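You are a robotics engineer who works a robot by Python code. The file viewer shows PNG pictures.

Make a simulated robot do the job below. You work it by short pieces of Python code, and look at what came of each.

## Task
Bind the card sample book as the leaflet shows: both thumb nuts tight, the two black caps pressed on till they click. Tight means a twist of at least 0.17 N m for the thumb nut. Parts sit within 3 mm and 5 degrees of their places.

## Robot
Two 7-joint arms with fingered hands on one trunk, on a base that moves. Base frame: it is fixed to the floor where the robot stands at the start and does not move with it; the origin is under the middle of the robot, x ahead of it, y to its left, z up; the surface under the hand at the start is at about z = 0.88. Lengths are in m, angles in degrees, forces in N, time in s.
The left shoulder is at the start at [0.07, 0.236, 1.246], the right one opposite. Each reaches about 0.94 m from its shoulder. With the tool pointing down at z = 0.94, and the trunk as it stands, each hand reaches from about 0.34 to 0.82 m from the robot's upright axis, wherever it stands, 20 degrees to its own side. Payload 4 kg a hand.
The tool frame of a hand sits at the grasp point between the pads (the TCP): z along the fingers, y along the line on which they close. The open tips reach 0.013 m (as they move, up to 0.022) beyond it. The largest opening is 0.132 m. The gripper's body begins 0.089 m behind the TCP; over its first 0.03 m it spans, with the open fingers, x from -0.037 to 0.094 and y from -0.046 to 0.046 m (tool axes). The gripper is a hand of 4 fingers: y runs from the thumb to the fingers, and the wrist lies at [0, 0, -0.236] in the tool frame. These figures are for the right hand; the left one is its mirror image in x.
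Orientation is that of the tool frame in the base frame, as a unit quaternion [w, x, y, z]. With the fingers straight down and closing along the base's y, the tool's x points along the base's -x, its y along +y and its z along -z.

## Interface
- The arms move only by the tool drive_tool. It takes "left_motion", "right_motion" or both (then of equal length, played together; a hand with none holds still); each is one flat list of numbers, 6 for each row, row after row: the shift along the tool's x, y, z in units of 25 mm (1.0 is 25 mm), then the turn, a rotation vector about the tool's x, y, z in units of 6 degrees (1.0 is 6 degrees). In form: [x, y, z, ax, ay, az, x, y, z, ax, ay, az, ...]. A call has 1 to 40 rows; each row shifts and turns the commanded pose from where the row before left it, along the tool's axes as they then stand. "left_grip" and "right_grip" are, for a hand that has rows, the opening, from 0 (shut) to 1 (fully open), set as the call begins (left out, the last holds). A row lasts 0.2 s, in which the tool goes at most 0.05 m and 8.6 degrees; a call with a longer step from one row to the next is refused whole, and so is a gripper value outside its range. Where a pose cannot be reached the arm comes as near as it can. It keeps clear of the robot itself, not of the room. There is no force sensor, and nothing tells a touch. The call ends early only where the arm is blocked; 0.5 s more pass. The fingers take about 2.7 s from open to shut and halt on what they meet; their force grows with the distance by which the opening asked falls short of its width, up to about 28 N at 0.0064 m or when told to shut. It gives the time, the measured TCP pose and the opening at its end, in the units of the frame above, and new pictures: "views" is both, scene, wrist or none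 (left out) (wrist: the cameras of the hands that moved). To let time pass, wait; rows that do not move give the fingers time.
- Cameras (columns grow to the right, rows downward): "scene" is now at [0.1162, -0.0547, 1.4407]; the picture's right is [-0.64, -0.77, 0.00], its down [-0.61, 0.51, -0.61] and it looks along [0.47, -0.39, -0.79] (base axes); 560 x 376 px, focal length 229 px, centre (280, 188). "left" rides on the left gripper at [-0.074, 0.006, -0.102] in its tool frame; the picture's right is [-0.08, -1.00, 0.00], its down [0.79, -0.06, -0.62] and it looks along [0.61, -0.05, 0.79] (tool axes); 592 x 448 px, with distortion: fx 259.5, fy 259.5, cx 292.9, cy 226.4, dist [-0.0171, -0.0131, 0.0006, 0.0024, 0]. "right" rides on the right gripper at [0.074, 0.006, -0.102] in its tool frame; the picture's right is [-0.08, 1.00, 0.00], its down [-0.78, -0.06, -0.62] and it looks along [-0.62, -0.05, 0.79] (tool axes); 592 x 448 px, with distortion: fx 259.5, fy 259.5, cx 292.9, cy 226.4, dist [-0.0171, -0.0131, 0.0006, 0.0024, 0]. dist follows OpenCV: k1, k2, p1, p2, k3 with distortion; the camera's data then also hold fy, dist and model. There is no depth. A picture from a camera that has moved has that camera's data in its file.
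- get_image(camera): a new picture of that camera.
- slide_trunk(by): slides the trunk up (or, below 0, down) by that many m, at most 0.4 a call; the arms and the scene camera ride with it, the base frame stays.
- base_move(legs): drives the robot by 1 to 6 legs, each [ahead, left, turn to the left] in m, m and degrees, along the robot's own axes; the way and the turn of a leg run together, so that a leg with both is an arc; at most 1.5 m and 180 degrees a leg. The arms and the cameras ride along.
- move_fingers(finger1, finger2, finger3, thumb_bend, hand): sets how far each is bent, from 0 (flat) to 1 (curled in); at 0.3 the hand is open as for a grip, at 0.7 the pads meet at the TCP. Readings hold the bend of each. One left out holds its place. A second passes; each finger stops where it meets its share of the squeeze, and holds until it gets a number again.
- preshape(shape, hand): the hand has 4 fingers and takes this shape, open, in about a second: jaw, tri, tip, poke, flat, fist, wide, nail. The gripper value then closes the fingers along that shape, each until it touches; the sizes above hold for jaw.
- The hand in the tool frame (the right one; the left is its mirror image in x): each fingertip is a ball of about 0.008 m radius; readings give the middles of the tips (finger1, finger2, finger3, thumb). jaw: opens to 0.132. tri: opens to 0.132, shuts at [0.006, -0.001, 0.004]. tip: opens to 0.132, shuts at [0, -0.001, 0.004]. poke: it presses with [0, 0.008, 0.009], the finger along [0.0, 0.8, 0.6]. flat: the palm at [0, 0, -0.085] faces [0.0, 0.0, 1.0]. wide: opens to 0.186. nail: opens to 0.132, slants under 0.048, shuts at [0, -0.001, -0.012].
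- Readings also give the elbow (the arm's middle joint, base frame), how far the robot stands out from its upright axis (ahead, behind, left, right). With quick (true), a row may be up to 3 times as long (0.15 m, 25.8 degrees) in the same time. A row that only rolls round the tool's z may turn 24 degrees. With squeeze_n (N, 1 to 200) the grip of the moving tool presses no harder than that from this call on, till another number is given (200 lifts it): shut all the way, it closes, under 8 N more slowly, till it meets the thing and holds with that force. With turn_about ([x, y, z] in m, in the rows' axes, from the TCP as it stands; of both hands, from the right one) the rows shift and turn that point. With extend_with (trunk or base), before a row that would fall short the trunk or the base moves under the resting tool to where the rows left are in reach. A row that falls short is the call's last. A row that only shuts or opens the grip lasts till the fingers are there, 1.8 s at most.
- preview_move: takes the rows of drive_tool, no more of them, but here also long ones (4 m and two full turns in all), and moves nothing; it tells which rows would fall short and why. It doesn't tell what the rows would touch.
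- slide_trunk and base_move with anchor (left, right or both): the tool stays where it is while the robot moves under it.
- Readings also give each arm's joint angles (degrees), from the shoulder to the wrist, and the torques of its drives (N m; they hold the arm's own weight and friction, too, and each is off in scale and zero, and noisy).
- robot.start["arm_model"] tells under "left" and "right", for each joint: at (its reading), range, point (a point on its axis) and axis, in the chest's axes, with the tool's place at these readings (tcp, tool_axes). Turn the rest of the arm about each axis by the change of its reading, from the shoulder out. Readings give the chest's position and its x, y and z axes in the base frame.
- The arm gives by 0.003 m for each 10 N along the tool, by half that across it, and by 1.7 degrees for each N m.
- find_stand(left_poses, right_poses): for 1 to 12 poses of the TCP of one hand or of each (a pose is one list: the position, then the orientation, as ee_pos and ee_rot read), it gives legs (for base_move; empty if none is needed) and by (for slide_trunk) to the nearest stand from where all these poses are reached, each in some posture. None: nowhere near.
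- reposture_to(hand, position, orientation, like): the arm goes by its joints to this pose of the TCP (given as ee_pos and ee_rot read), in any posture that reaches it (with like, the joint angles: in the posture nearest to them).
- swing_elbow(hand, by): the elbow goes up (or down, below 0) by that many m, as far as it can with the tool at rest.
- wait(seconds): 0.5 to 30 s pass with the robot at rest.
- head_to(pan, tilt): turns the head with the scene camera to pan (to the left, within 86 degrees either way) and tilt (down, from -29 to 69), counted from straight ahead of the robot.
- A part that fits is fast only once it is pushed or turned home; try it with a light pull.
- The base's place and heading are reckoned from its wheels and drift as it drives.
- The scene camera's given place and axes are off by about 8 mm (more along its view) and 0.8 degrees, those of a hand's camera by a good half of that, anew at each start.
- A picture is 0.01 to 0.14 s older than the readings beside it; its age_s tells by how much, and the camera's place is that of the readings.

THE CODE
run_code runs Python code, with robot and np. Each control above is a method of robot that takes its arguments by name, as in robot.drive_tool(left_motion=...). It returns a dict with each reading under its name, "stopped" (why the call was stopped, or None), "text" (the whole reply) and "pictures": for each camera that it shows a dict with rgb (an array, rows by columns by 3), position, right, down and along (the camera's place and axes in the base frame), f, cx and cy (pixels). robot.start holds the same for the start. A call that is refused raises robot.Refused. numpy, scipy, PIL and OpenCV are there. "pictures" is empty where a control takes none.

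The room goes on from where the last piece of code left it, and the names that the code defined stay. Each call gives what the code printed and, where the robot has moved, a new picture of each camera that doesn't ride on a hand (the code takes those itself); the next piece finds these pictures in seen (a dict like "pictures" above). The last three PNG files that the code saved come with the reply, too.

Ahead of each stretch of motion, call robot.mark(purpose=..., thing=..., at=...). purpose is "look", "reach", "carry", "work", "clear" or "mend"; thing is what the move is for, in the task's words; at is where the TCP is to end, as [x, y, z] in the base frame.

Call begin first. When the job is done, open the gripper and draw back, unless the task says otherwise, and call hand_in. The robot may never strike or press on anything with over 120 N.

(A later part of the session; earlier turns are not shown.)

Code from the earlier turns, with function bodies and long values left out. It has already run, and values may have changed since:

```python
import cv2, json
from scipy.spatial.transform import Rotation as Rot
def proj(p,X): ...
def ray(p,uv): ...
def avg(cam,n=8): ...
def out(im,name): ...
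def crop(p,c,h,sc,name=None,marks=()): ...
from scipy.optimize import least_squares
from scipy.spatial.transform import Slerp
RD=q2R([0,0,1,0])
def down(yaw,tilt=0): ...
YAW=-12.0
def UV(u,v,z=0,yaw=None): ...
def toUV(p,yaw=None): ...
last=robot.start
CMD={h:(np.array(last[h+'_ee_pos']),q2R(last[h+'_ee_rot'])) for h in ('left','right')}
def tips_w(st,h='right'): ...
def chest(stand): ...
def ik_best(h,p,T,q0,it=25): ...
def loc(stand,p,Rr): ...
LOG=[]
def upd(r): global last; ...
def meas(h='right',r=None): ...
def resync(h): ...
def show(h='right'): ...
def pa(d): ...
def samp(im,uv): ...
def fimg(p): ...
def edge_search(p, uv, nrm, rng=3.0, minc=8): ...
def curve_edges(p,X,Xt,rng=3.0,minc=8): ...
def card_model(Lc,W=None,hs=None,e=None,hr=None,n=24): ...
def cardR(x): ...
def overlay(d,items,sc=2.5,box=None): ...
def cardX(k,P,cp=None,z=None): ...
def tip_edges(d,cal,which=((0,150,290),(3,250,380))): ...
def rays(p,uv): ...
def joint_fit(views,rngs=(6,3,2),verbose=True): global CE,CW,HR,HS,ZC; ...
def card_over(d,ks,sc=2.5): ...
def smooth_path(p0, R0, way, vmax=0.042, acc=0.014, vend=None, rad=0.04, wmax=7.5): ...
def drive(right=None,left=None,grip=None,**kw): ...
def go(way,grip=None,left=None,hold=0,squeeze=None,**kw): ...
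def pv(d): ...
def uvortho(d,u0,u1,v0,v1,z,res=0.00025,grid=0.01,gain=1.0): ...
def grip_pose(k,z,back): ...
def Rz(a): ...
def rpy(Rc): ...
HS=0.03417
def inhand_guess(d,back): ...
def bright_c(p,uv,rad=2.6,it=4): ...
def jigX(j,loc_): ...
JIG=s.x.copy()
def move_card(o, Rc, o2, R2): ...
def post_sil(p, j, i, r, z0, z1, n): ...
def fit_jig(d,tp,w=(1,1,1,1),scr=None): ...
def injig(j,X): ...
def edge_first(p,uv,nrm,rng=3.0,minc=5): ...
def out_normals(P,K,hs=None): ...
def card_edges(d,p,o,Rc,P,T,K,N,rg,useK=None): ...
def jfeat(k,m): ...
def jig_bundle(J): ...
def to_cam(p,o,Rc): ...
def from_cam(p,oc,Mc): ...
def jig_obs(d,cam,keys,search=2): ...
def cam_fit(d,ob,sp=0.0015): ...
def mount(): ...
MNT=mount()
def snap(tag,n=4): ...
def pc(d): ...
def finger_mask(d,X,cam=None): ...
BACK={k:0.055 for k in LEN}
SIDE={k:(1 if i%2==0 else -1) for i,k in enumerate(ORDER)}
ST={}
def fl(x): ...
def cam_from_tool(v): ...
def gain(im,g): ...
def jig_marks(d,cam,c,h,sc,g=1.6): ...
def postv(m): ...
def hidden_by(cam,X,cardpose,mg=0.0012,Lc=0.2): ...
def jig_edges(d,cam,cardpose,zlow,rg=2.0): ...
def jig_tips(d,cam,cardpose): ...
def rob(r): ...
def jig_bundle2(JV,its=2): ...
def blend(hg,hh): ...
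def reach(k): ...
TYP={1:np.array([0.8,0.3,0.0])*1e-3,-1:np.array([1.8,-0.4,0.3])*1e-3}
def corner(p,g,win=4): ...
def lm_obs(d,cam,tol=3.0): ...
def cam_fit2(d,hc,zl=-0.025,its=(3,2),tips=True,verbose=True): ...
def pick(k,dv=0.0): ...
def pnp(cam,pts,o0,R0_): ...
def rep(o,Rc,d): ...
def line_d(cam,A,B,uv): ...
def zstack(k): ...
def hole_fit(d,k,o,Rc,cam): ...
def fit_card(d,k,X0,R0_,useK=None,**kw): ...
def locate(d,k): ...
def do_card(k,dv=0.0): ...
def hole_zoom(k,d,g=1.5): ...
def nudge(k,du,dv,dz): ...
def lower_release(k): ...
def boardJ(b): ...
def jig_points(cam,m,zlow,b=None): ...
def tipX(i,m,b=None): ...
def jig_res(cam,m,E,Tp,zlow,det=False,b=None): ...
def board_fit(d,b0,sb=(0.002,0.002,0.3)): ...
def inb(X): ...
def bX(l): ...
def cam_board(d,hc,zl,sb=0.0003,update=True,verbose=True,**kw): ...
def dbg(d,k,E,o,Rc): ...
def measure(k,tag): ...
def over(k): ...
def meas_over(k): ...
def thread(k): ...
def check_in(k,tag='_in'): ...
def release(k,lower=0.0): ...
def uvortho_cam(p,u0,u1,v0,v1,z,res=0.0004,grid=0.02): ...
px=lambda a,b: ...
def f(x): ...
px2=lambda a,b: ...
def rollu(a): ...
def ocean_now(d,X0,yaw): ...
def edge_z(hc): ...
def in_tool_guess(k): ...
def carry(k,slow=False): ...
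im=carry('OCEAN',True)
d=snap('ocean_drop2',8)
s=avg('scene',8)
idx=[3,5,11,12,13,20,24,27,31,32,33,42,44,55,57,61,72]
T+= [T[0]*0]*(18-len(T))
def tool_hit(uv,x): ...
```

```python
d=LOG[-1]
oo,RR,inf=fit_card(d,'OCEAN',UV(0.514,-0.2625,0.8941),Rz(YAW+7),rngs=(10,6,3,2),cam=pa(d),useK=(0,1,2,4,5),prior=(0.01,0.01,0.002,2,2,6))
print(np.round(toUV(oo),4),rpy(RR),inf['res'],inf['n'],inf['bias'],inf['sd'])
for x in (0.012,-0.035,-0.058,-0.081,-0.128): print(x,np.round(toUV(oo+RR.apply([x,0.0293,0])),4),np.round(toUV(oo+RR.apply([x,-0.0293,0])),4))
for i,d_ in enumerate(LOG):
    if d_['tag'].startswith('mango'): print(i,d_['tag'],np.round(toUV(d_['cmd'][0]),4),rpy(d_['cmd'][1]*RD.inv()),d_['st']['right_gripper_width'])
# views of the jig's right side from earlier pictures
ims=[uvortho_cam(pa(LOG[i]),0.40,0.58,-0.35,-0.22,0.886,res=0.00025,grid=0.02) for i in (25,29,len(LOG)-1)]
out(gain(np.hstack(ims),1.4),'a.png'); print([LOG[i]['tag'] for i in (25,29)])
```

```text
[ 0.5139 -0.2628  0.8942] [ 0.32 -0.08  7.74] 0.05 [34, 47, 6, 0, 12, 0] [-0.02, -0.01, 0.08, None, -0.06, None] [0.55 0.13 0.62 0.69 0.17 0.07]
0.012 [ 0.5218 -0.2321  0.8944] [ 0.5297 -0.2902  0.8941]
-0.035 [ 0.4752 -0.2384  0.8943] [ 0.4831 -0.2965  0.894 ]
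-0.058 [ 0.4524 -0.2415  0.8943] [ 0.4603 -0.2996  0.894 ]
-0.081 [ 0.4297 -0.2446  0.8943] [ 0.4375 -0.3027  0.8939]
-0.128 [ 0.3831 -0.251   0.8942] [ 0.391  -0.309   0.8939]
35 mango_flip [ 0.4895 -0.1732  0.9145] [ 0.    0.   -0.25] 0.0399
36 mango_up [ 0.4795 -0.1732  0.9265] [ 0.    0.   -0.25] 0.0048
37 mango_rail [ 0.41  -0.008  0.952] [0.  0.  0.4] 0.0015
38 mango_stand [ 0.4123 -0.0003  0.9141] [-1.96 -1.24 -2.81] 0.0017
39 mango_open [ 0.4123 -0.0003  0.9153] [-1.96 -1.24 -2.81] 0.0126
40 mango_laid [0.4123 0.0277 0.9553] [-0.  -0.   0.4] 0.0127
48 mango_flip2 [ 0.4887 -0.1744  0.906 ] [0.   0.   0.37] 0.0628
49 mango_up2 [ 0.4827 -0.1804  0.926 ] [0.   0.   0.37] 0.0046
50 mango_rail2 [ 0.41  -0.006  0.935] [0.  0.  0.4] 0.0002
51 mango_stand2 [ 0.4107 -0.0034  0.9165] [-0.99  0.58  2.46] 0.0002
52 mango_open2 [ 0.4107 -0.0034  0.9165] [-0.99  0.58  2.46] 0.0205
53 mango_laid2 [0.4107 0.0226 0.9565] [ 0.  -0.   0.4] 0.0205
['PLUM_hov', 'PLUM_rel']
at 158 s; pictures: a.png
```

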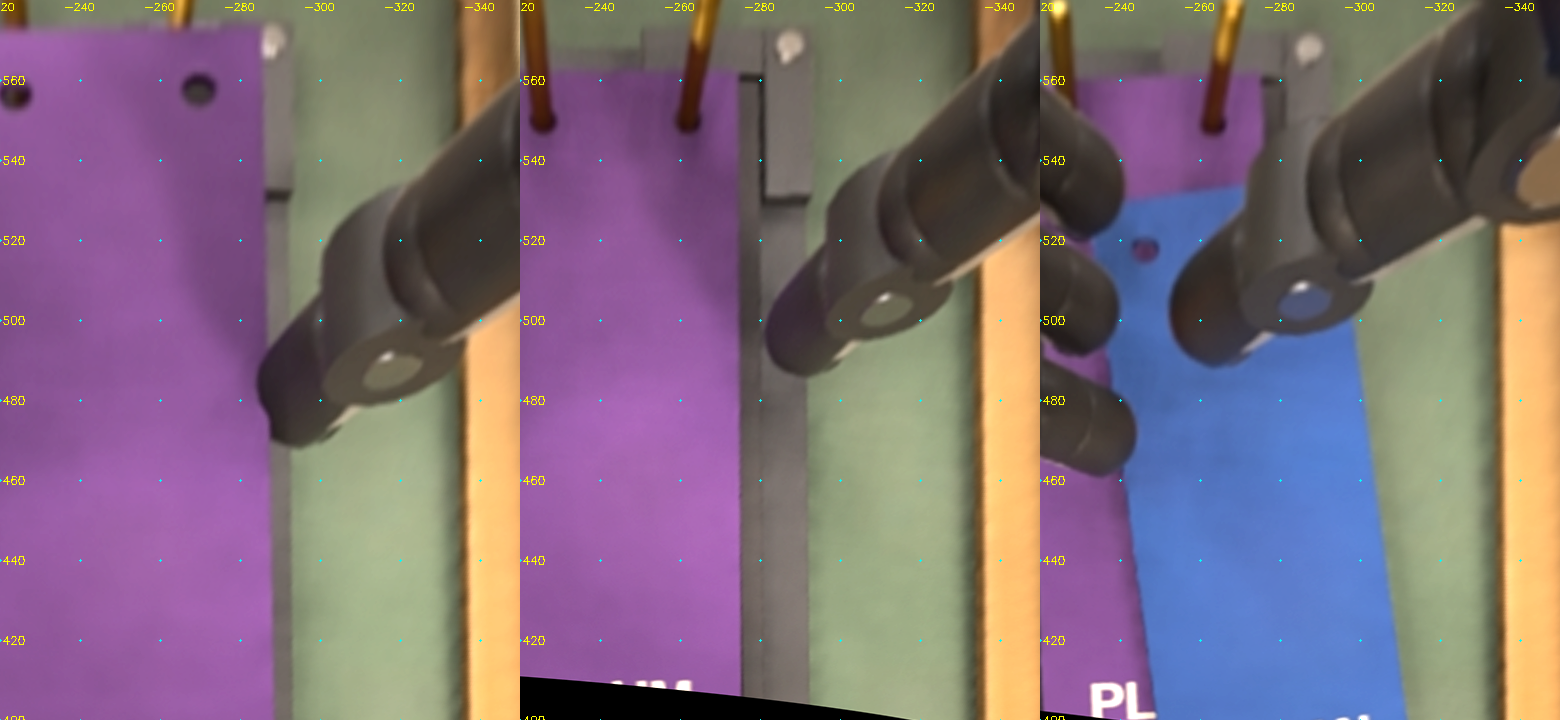

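```python
Rk=Rz(YAW+7.5)*Rot.from_euler('x',7.1,degrees=True)*RD; tt=np.array([0,-0.0133,0.0035])
TH=oo+RR.apply([-0.058,-0.0293+0.005,0]); TH[2]=0.8975
robot.mark(purpose='mend',thing='OCEAN card',at=fl(TH-Rk.apply(tt)))
r=upd(robot.move_fingers(finger1=0.447,finger2=0.447,finger3=0.447,hand='right'))
go([(TH+[0,0,0.022]-Rk.apply(tt),Rk),(TH+[0,0,0.0125]-Rk.apply(tt),Rk)],acc=0.008,vend=0.004,rad=0.01,hold=1)
print(np.round([toUV(x) for x in tips_w(last)],4),last['right_fingertips'])
d=snap('ocean_tip0')
o1,R1,inf=fit_card(d,'OCEAN',oo,RR,rngs=(10,6,3,2),cam=pa(d),useK=(0,1,2,4,5),prior=(0.01,0.01,0.003,2,2,3)); print(np.round(toUV(o1),4),rpy(R1),inf['res'],inf['n'])
print('tips in card frame',np.round([R1.inv().apply(x-o1) for x in tips_w(last)],4))
out(overlay(d,[(proj(pa(d),inf['X']),(0,255,255))],2),'a.png')
```

```text
t 160.9 right uvz [ 0.4588 -0.282   0.9146] err mm [ 0.8  0.  -0.5] deg [0.1  0.18 0.03] w 0.0414 j [80.6, 74.8, -110.5, 113.1, -58.6, -7.9, 39.2]
[[ 0.4297 -0.2397  0.9141]
 [ 0.4522 -0.2313  0.9156]
 [ 0.475  -0.2289  0.9159]
 [ 0.46   -0.2891  0.9089]] [[0.0233, 0.0453, 0.0063], [-0.0001, 0.0508, 0.0054], [-0.0231, 0.0503, 0.005], [-0.0003, -0.0079, 0.0047]]
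[ 0.5158 -0.2619  0.8949] [-0.19  0.25  7.57] 0.1 [60, 45, 12, 0, 12, 12]
tips in card frame [[-0.0826  0.0333  0.0189]
 [-0.0592  0.0386  0.0206]
 [-0.0362  0.0381  0.0209]
 [-0.059  -0.0197  0.0137]]
at 161 s; pictures: scene, a.png
```

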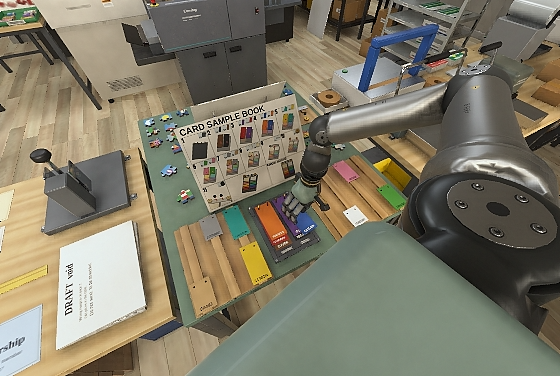

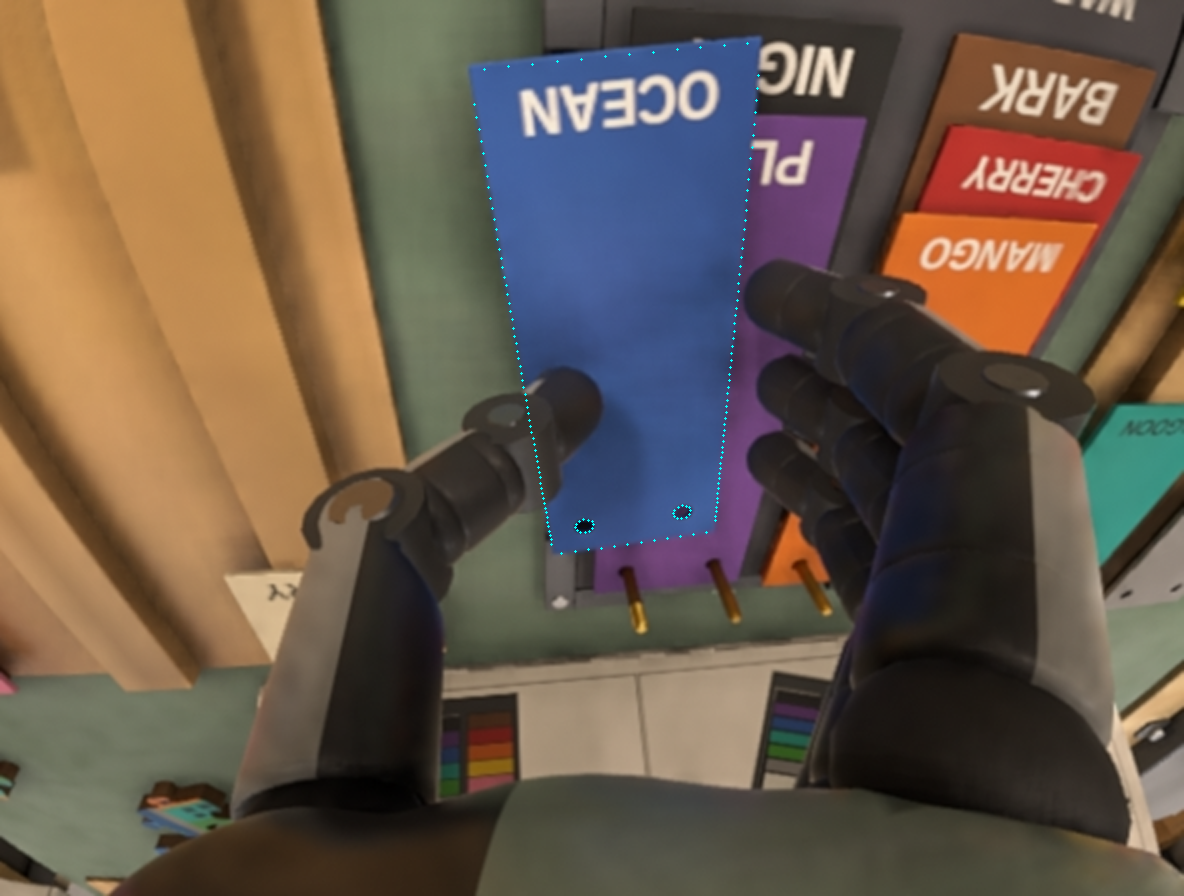

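```python
r=upd(robot.move_fingers(finger1=0.405,finger2=0.415,finger3=0.415,hand='right')); print(last['right_fingertips'])
P,Rr=CMD['right']; sh=Rz(YAW+7.5).apply([0,-0.0040,0])
drive([(P+sh*0.7,Rr),(P+sh+[0,0,-0.002],Rr),(P+sh+[0,0,-0.005],Rr),(P+sh+[0,0,-0.008],Rr),(P+sh+[0,0,-0.0105],Rr),(P+sh+[0,0,-0.0115],Rr)]); show()
print(np.round([toUV(x) for x in tips_w(last)],4),last['right_fingertips'],last['right_joint torques'])
d=snap('ocean_tip1')
def ocean_fit(d,o0,R0_,rolls):
    best=None
    for ro in rolls:
        piv=UV(0.46,-0.276,0.892); D=Rot.from_rotvec(np.radians(ro)*UV(1,0.04,0))
        o1,R1,inf=fit_card(d,'OCEAN',piv+D.apply(o0-piv),D*R0_,rngs=(10,6,3,2),cam=pa(d),useK=(0,1,2,3,4,5),prior=(0.005,0.005,0.005,8,4,4)); sc=sum(inf['n'])*(0.2/(0.1+inf['res']))
        if best is None or sc>best[0]: best=(sc,o1,R1,inf)
    _,o1,R1,inf=best; print(np.round(toUV(o1),4),rpy(R1),inf['res'],inf['n'])
    for x in (0.012,-0.058,-0.128): print(x,np.round(toUV(o1+R1.apply([x,0.0293,0])),4),np.round(toUV(o1+R1.apply([x,-0.0293,0])),4))
    print('tips in card frame',np.round([R1.inv().apply(x-o1) for x in tips_w(d['st'])],4).tolist())
    out(overlay(d,[(proj(pa(d),inf['X']),(0,255,255))],2),'a.png'); return o1,R1
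o2,R2=ocean_fit(d,oo,RR,(10,15,20,25,30))
```

```text
[[0.0229, 0.0568, 0.0055], [-0.0002, 0.0548, 0.0046], [-0.0237, 0.055, 0.0054], [-0.0003, -0.0079, 0.0047]]
t 163.5 right uvz [ 0.4595 -0.2872  0.9051] err mm [ 0.9 -1.3  1.5] deg [0.1  0.18 0.03] w 0.0529 j [79.2, 74.6, -110.8, 111.4, -56.9, -7.9, 37.5]
[[ 0.4293 -0.2337  0.9069]
 [ 0.4525 -0.2328  0.9074]
 [ 0.4757 -0.2294  0.9066]
 [ 0.4607 -0.2944  0.8994]] [[0.0229, 0.0568, 0.0055], [-0.0002, 0.0548, 0.0046], [-0.0237, 0.055, 0.0054], [-0.0003, -0.0079, 0.0047]] [11.57, 1.68, 7.65, 3.48, 0.19, 0.16, 0.06]
[ 0.5145 -0.2652  0.901 ] [26.61 -1.54  7.32] 0.12 [53, 46, 12, 12, 12, 12]
0.012 [ 0.5227 -0.2378  0.9147] [ 0.5302 -0.2897  0.8886]
-0.058 [ 0.4532 -0.246   0.9109] [ 0.4608 -0.2979  0.8848]
-0.128 [ 0.3838 -0.2542  0.907 ] [ 0.3914 -0.3061  0.8809]
tips in card frame [[-0.0805, 0.0415, -0.0092], [-0.0574, 0.0396, -0.009], [-0.034, 0.0392, -0.0112], [-0.0569, -0.0196, 0.0115]]
at 164 s; pictures: scene, a.png
```

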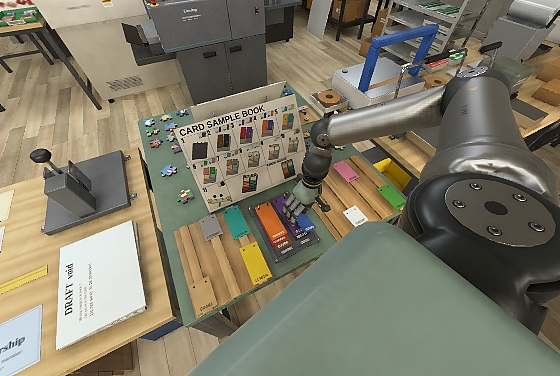

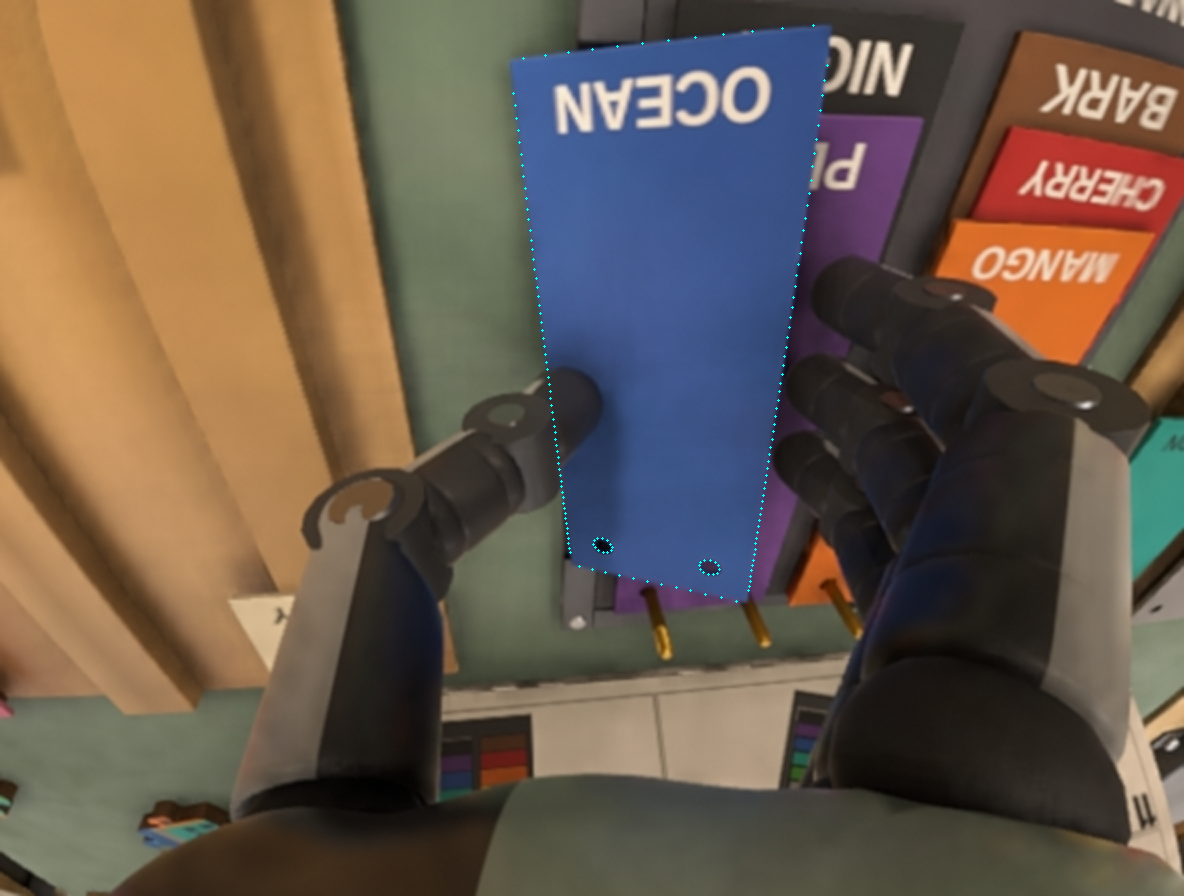

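```python
P,Rr=CMD['right']; tt=np.array([0,-0.0079,0.0047]); T0=P+Rr.apply(tt); ax=Rz(YAW+7.5).apply([1,0,0]); ay=Rz(YAW+7.5).apply([0,1,0])
def rolla(a): return Rot.from_rotvec(np.radians(a)*ax)
R1=rolla(-2.4)*Rr
drive([(T0+[0,0,0.0003]-(rolla(-1.2)*Rr).apply(tt),rolla(-1.2)*Rr),(T0+[0,0,0.0006]-R1.apply(tt),R1)])
r=upd(robot.move_fingers(finger1=0.49,finger2=0.485,finger3=0.48,hand='right')); print(last['right_fingertips'])
d=snap('ocean_tip2'); o3,R3=ocean_fit(d,o2,R2,(0,3,6))
print(np.round([toUV(x) for x in tips_w(last)],4))
```

```text
[[0.0227, 0.0416, 0.0068], [0.0004, 0.0448, 0.0042], [-0.0227, 0.0454, 0.0045], [-0.0003, -0.0079, 0.0047]]
[ 0.515  -0.2675  0.9048] [32.27 -0.77  8.64] 0.11 [33, 47, 12, 12, 12, 12]
0.012 [ 0.5226 -0.2414  0.921 ] [ 0.5312 -0.2903  0.8899]
-0.058 [ 0.4534 -0.2511  0.9172] [ 0.4619 -0.3     0.8861]
-0.128 [ 0.3842 -0.2608  0.9134] [ 0.3927 -0.3097  0.8823]
tips in card frame [[-0.08, 0.0263, -0.0145], [-0.0576, 0.0295, -0.0145], [-0.0345, 0.0291, -0.0159], [-0.0577, -0.0175, 0.0093]]
[[ 0.4316 -0.2489  0.9022]
 [ 0.4534 -0.2431  0.9051]
 [ 0.4762 -0.2395  0.9049]
 [ 0.4608 -0.295   0.9003]]
at 166 s; pictures: scene, a.png
```

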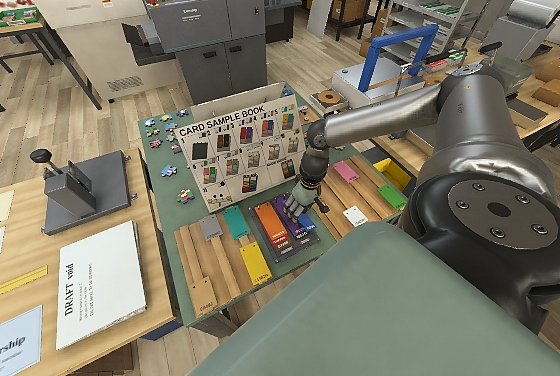

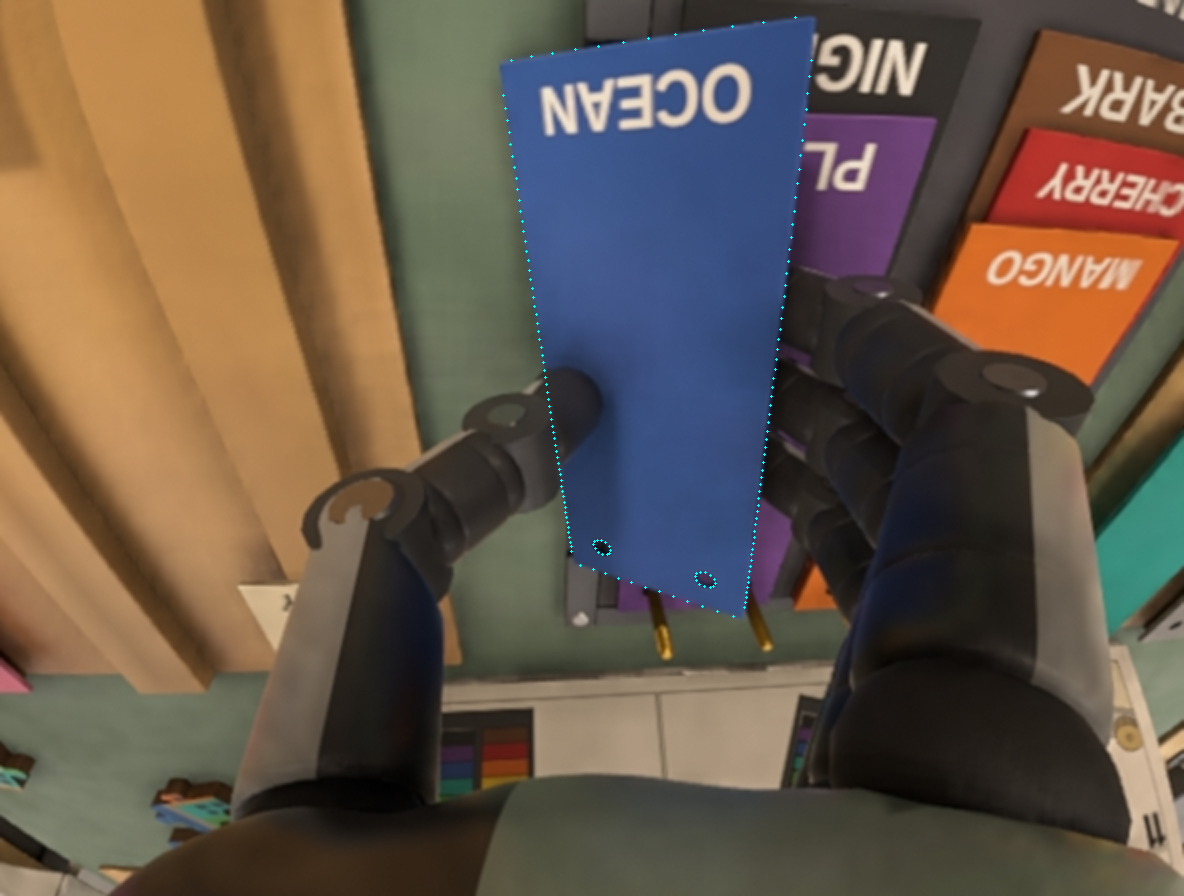

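```python
P,Rr=CMD['right']; ft=np.array([0,0.044,0.005]); F0=P+Rr.apply(ft); Rk=down(YAW+8.5); sl=Slerp([0,1],Rot.concatenate([Rr,Rk]))
drive([(F0-ay*0.015*t+[0,0,0.012*t]-sl(t).apply(ft),sl(t)) for t in (0.12,0.35,0.62,0.86,1)]); show()
d=snap('ocean_tip3'); o4,R4=ocean_fit(d,o3+UV(0,-0.004,0.003),R3,(6,10,14,18,22))
```

```text
t 167.1 right uvz [ 0.4611 -0.3018  0.9196] err mm [-0.  -1.6  0.1] deg [ 0.3   0.29 -0.28] w 0.0402 j [83.4, 72.8, -112.5, 113.7, -63.8, -12.7, 42.0]
[ 0.5168 -0.2785  0.9042] [46.3   1.69  5.1 ] 0.12 [4, 9, 2, 10, 6, 0]
0.012 [ 0.5268 -0.2573  0.9255] [ 0.5308 -0.2976  0.8831]
-0.058 [ 0.4571 -0.2637  0.925 ] [ 0.4611 -0.3039  0.8826]
-0.128 [ 0.3874 -0.27    0.9244] [ 0.3914 -0.3103  0.882 ]
tips in card frame [[-0.0822, 0.0249, -0.0091], [-0.0599, 0.0257, -0.0111], [-0.0369, 0.0259, -0.0119], [-0.0568, -0.0099, 0.0264]]
at 167 s; pictures: scene, a.png
```

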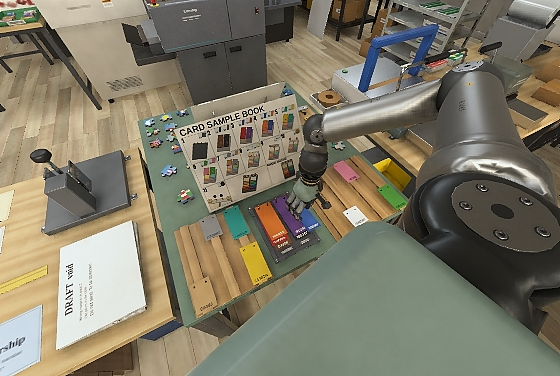

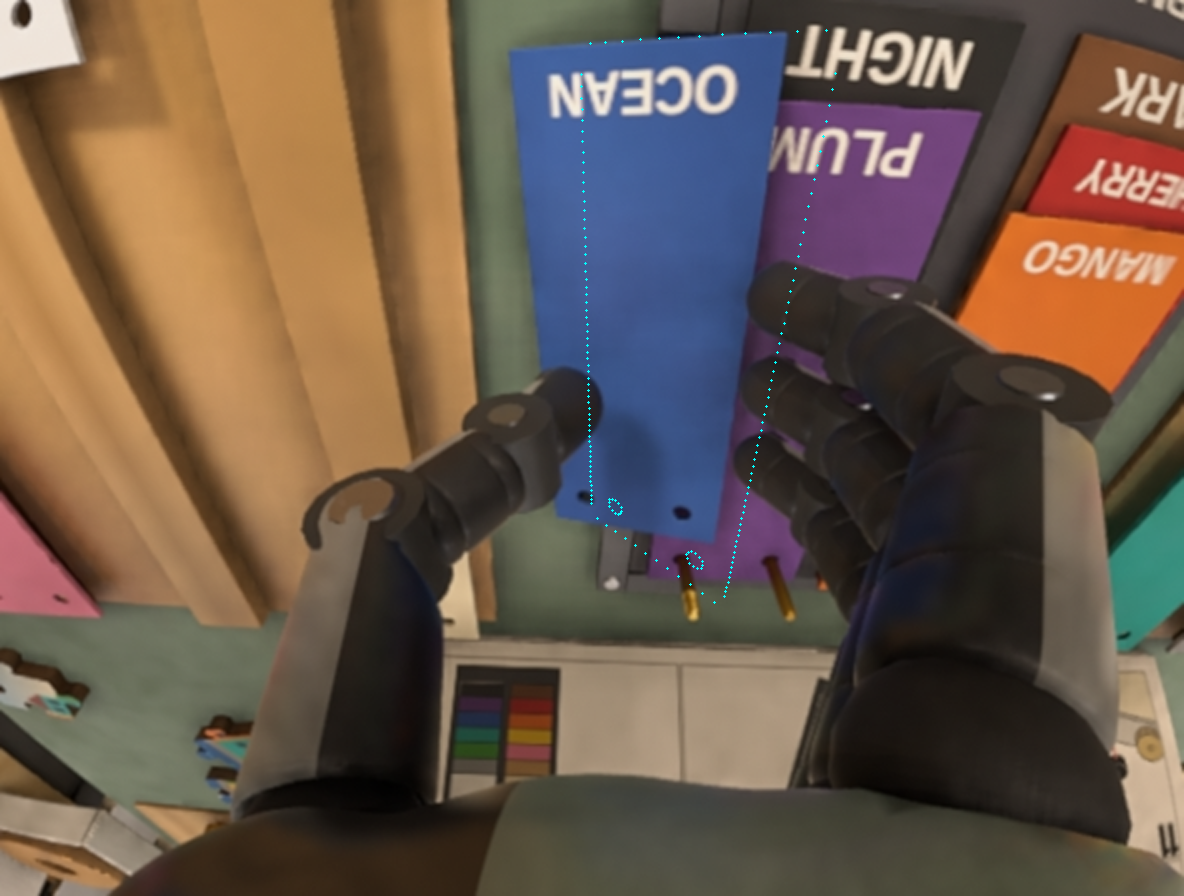

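```python
d=LOG[-1]
cs=np.array([[510,51],[785,33],[712,542],[555,516]])/2-0.25
Xm=np.array([[-0.1286,-0.0293,0],[-0.1286,0.0293,0],[0.0122,0.0293,0],[0.0122,-0.0293,0]])
f=lambda x:(proj(pa(d),UV(*x[:3])+(Rz(YAW)*Rot.from_rotvec(np.radians(x[3:]))).apply(Xm))-cs).ravel()
s_=least_squares(f,[0.515,-0.28,0.89,18,0,7],x_scale=[1e-3]*3+[1]*3); print(s_.x,s_.fun)
o4,R4=ocean_fit(d,UV(*s_.x[:3]),Rz(YAW)*Rot.from_rotvec(np.radians(s_.x[3:])),(0,))
print(np.round([toUV(x) for x in tips_w(last)],4))
out(uvortho_cam(pa(d),0.36,0.60,-0.42,-0.20,0.882,res=0.0003,grid=0.02),'b.png')
```

```text
[ 0.51748789 -0.28452702  0.89040374 15.66859349 -1.03361353  6.24818239] [-0.03677813 -0.31072705 -0.13048715  0.28206566  0.36269322  0.1001358  -0.09942571 -0.1127098 ]
[ 0.5172 -0.2844  0.8912] [16.19 -0.38  6.32] 0.08 [47, 38, 12, 12, 12, 12]
0.012 [ 0.5259 -0.2552  0.8996] [ 0.5324 -0.3111  0.8834]
-0.058 [ 0.4564 -0.2627  0.8981] [ 0.4628 -0.3186  0.8818]
-0.128 [ 0.3868 -0.2702  0.8966] [ 0.3932 -0.3262  0.8803]
tips in card frame [[-0.0811, 0.037, 0.0163], [-0.0588, 0.0382, 0.0147], [-0.0358, 0.0384, 0.0139], [-0.0566, -0.0115, 0.0292]]
[[ 0.4327 -0.2624  0.9153]
 [ 0.4547 -0.2584  0.9147]
 [ 0.4776 -0.2555  0.9145]
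 [ 0.4625 -0.3096  0.9149]]
at 167 s; pictures: a.png, b.png
```

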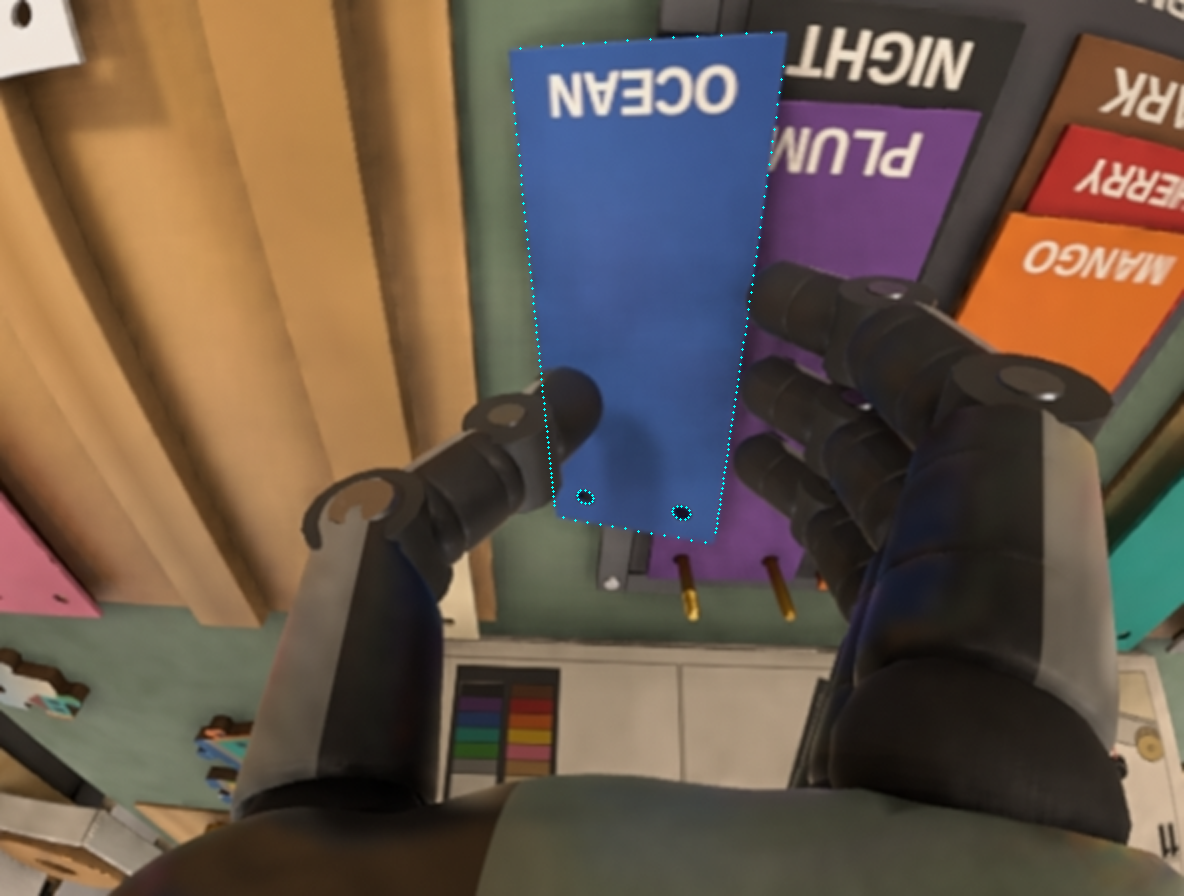

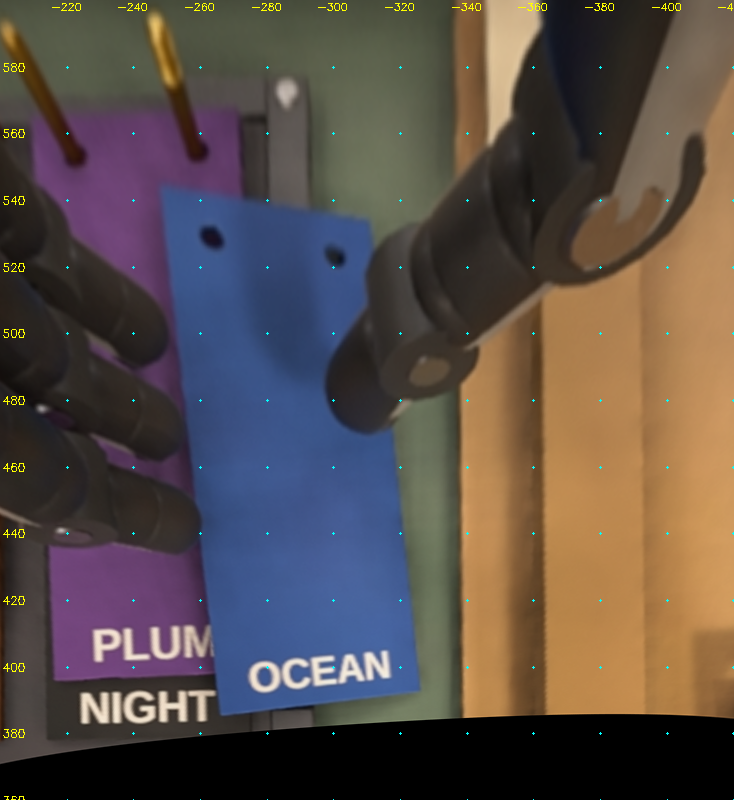

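```python
r=upd(robot.move_fingers(finger1=0.405,finger2=0.415,finger3=0.415,hand='right'))
tt=np.array([0,-0.0079,0.0047])
def hp(T,roll,yaw=6.8):
    Rk=Rz(YAW+yaw)*Rot.from_euler('x',roll,degrees=True)*RD; return (T-Rk.apply(tt),Rk)
TA=o4+R4.apply([-0.058,-0.0215,0.0115]); TA[2]-=0.0012; TB=UV(0.4597,-0.2935,0.8982); print(np.round(toUV(TA),4))
robot.mark(purpose='mend',thing='OCEAN card',at=fl(hp(TB,5.2)[0]))
ps=smooth_path(*CMD['right'],[hp(TA+[0,0,0.008],9),hp(TA,9)],acc=0.006,vend=0.002,rad=0.005)
ps+=[ps[-1]]+[hp(TA+(TB-TA)*t,9-3.8*t) for t in (0.08,0.25,0.45,0.65,0.83,0.95,1)]
drive(ps); show(); print(np.round([toUV(x) for x in tips_w(last)],4),last['right_fingertips'],last['right_joint torques'])
d=snap('ocean_tip4'); o5,R5=ocean_fit(d,o2,R2,(-6,-3,0,3))
```

```text
[ 0.462  -0.3144  0.8938]
t 171.5 right uvz [ 0.4586 -0.2874  0.9035] err mm [-0.2 -1.3 -0.1] deg [ 0.11 -0.21  0.03] w 0.0531 j [79.9, 73.6, -111.8, 112.1, -57.5, -10.3, 39.8]
[[ 0.4293 -0.2334  0.9037]
 [ 0.4519 -0.233   0.9029]
 [ 0.4749 -0.2294  0.9036]
 [ 0.4598 -0.2948  0.8981]] [[0.0227, 0.0569, 0.005], [0.0002, 0.0546, 0.0057], [-0.0231, 0.0555, 0.0051], [-0.0003, -0.0079, 0.0047]] [12.07, 0.03, 7.74, 3.18, 0.4, 0.4, 0.04]
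[ 0.5152 -0.2671  0.9038] [30.54 -0.68  6.73] 0.21 [15, 16, 9, 3, 0, 0]
0.012 [ 0.5237 -0.2408  0.9191] [ 0.5305 -0.2909  0.8895]
-0.058 [ 0.4542 -0.2484  0.9162] [ 0.4609 -0.2985  0.8865]
-0.128 [ 0.3847 -0.256   0.9133] [ 0.3914 -0.3061  0.8836]
tips in card frame [[-0.0817, 0.0386, -0.0189], [-0.0592, 0.036, -0.0194], [-0.0359, 0.0368, -0.0201], [-0.0583, -0.0202, 0.0081]]
at 172 s; pictures: scene, a.png
```

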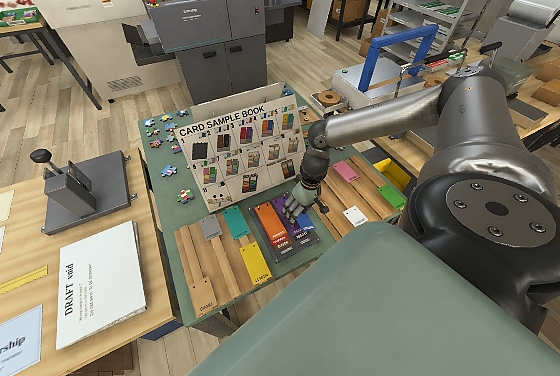

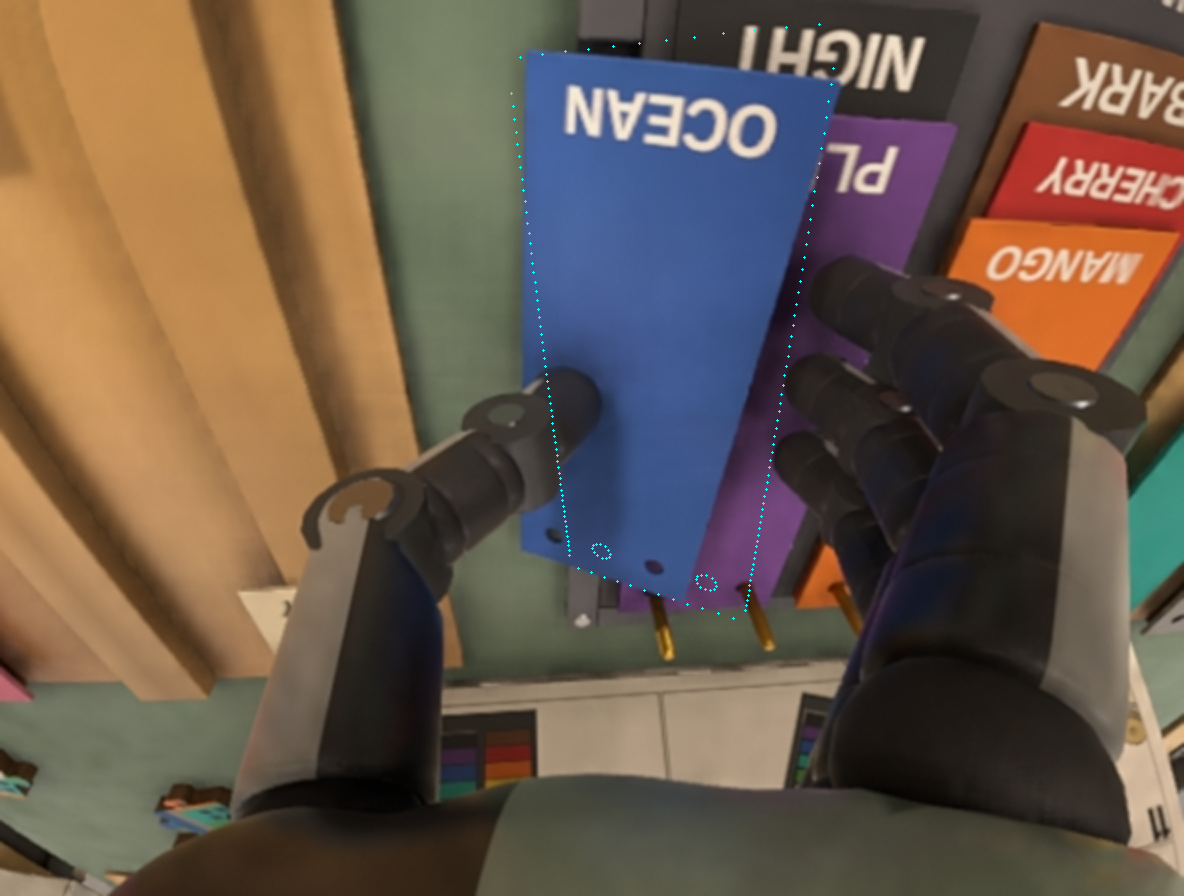

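```python
def corner_fit(d,cs2,x0):
    cs=np.array(cs2)/2-0.25
    f=lambda x:(proj(pa(d),UV(*x[:3])+(Rz(YAW)*Rot.from_rotvec(np.radians(x[3:]))).apply(Xm))-cs).ravel()
    s_=least_squares(f,x0,x_scale=[1e-3]*3+[1]*3); print(np.round(s_.x,4),np.round(s_.fun,1))
    return ocean_fit(d,UV(*s_.x[:3]),Rz(YAW)*Rot.from_rotvec(np.radians(s_.x[3:])),(0,))
o5,R5=corner_fit(LOG[-1],[[526,50],[839,82],[682,600],[522,549]],[0.515,-0.28,0.89,25,0,0])
```

```text
[ 0.5189 -0.2809  0.8926 23.5891 -0.9044 -2.202 ] [-0.   0.5  0.2 -0.3  0.5  0.1 -0.8 -0.4]
[ 0.5186 -0.2812  0.8936] [24.23 -0.88 -2.24] 0.12 [60, 44, 12, 12, 12, 12]
0.012 [ 0.5316 -0.255   0.9058] [ 0.5296 -0.3084  0.8817]
-0.058 [ 0.4617 -0.2521  0.9053] [ 0.4596 -0.3055  0.8812]
-0.128 [ 0.3917 -0.2492  0.9048] [ 0.3897 -0.3026  0.8808]
tips in card frame [[-0.0912, 0.0445, -0.0084], [-0.0686, 0.0454, -0.0098], [-0.0457, 0.0498, -0.0111], [-0.0582, -0.0126, 0.011]]
at 172 s; pictures: a.png
```

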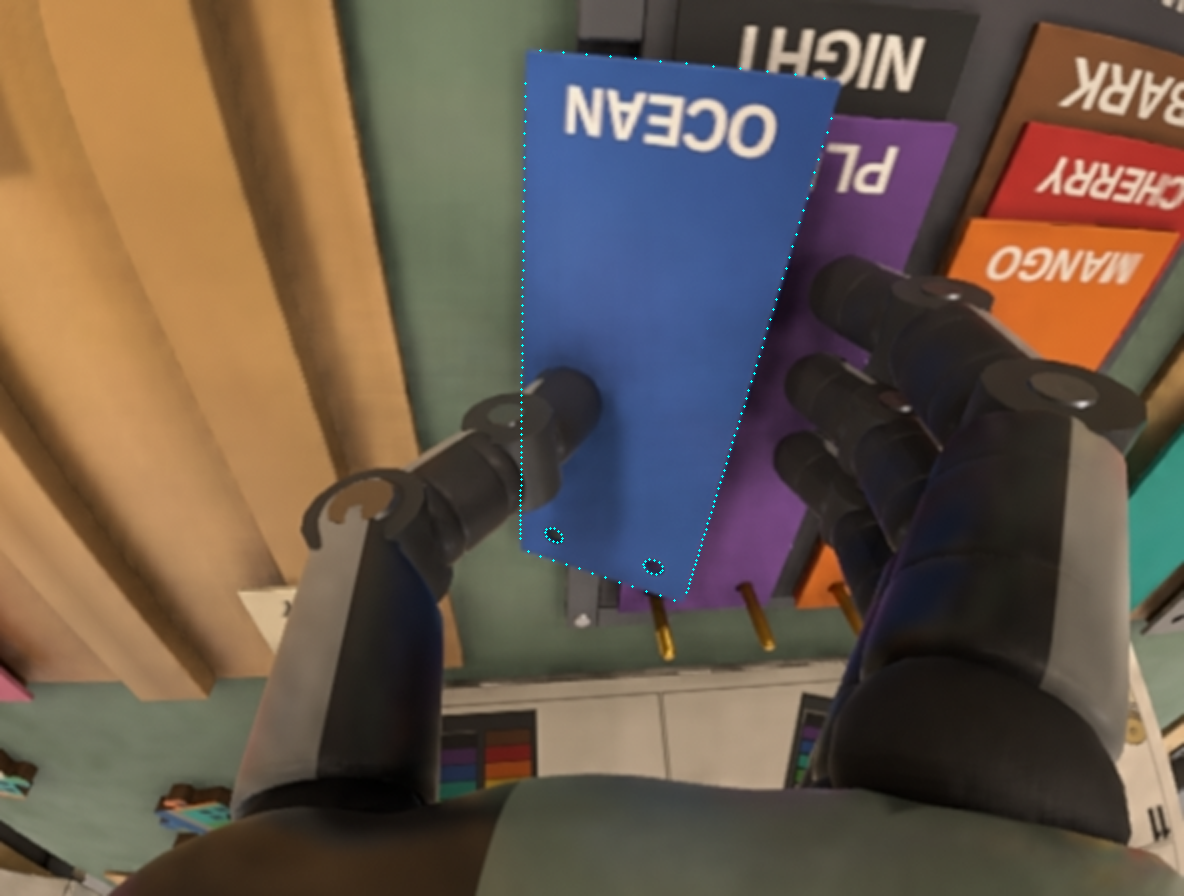

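```python
T0=TB.copy(); T1=UV(0.4597,-0.2868,0.8996)
ps=[hp(T0+[0,0,-0.0014],5.4,5.5)]+[hp(T0+[0,0,-0.0014]+(T1-T0+[0,0,0.0014])*t,5.4-1.6*t,5.5-6.5*t) for t in (0.2,0.5,0.8,1)]
drive(ps); show(); print(np.round([toUV(x) for x in tips_w(last)],4),last['right_fingertips'],last['right_joint torques'])
d=snap('ocean_tip5'); o6,R6=ocean_fit(d,o5+UV(0,0.005,0.002),R5,(-3,0,3))
```

```text
t 172.9 right uvz [ 0.459  -0.28    0.9062] err mm [-0.8 -0.7  1.4] deg [-0.    0.09 -0.1 ] w 0.0538 j [79.4, 72.2, -110.8, 113.2, -59.3, -12.3, 50.4]
[[ 0.4374 -0.2224  0.905 ]
 [ 0.4599 -0.2251  0.9041]
 [ 0.4832 -0.2247  0.9047]
 [ 0.4584 -0.2875  0.9018]] [[0.0227, 0.0569, 0.005], [0.0002, 0.0546, 0.0057], [-0.0231, 0.0555, 0.0051], [0.0005, -0.0078, 0.0039]] [12.62, 0.35, 7.66, 3.35, 0.21, 0.48, 0.12]
[ 0.5162 -0.2812  0.8959] [ 24.25 -10.15  -3.01] 0.22 [60, 15, 12, 12, 7, 8]
0.012 [ 0.5284 -0.2556  0.9099] [ 0.5276 -0.3089  0.8857]
-0.058 [ 0.4596 -0.2495  0.8987] [ 0.4588 -0.3028  0.8745]
-0.128 [ 0.3908 -0.2433  0.8875] [ 0.39   -0.2967  0.8633]
tips in card frame [[-0.0811, 0.0562, -0.0012], [-0.059, 0.0537, -0.005], [-0.036, 0.0547, -0.0089], [-0.0554, -0.0041, 0.0183]]
at 173 s; pictures: scene, a.png
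```

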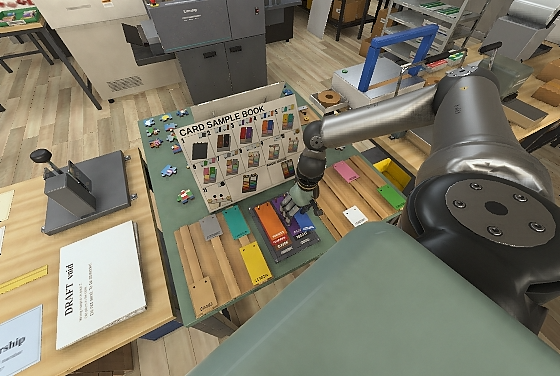

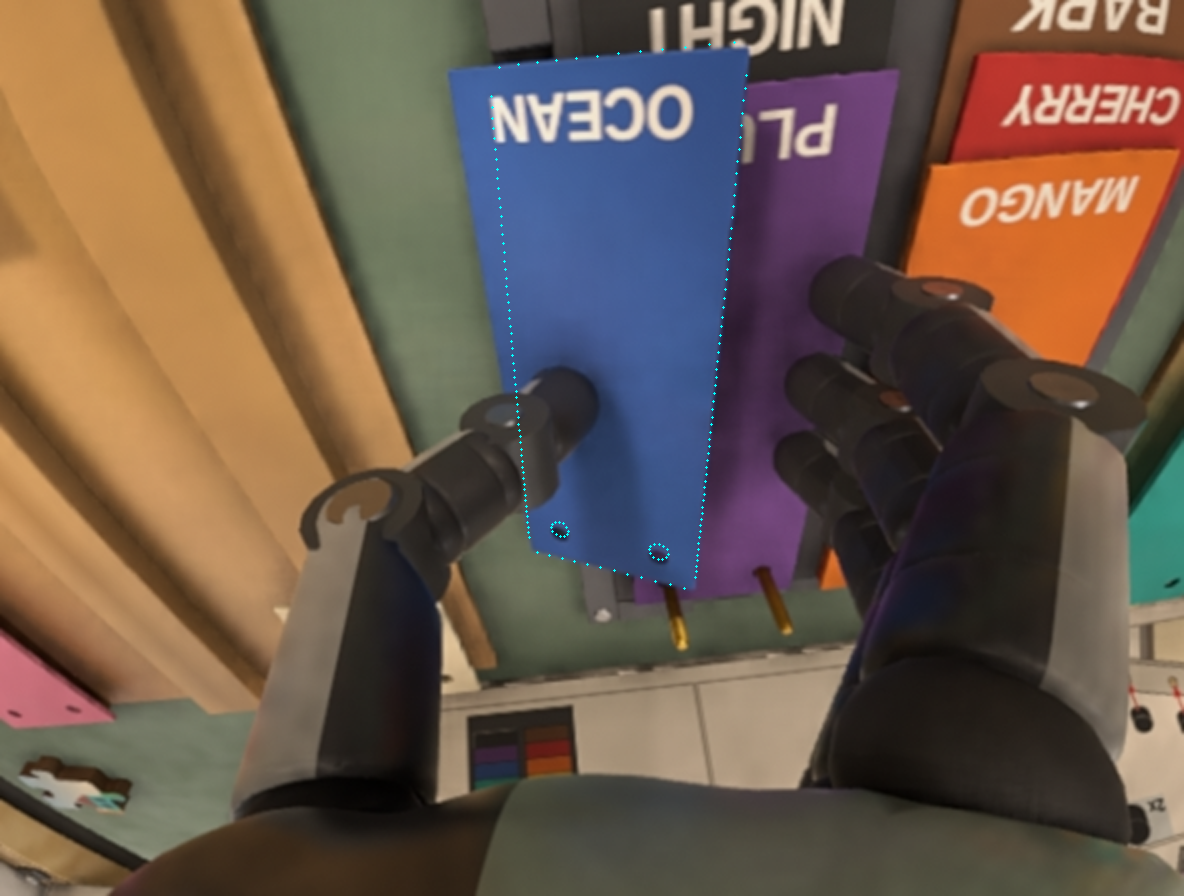

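```python
o6,R6=corner_fit(LOG[-1],[[448,71],[749,47],[695,588],[531,548]],[0.518,-0.28,0.893,24,0,-2])
out(uvortho_cam(pa(LOG[-1]),0.37,0.59,-0.34,-0.18,0.892,res=0.00025,grid=0.02),'b.png')
```

```text
[ 0.5185 -0.2811  0.8951 23.1687 -0.6903 -2.2017] [-0.  -0.2 -0.   0.1 -0.4 -0.1  0.6  0.3]
[ 0.5182 -0.2814  0.8962] [23.94 -0.8  -2.17] 0.08 [60, 45, 12, 12, 12, 12]
0.012 [ 0.5312 -0.2551  0.9081] [ 0.5292 -0.3086  0.8844]
-0.058 [ 0.4613 -0.2523  0.9077] [ 0.4593 -0.3058  0.884 ]
-0.128 [ 0.3913 -0.2495  0.9073] [ 0.3893 -0.3031  0.8836]
tips in card frame [[-0.083, 0.0547, -0.0141], [-0.0605, 0.0526, -0.0143], [-0.0372, 0.054, -0.0144], [-0.0595, -0.0053, 0.0089]]
at 173 s; pictures: a.png, b.png
```

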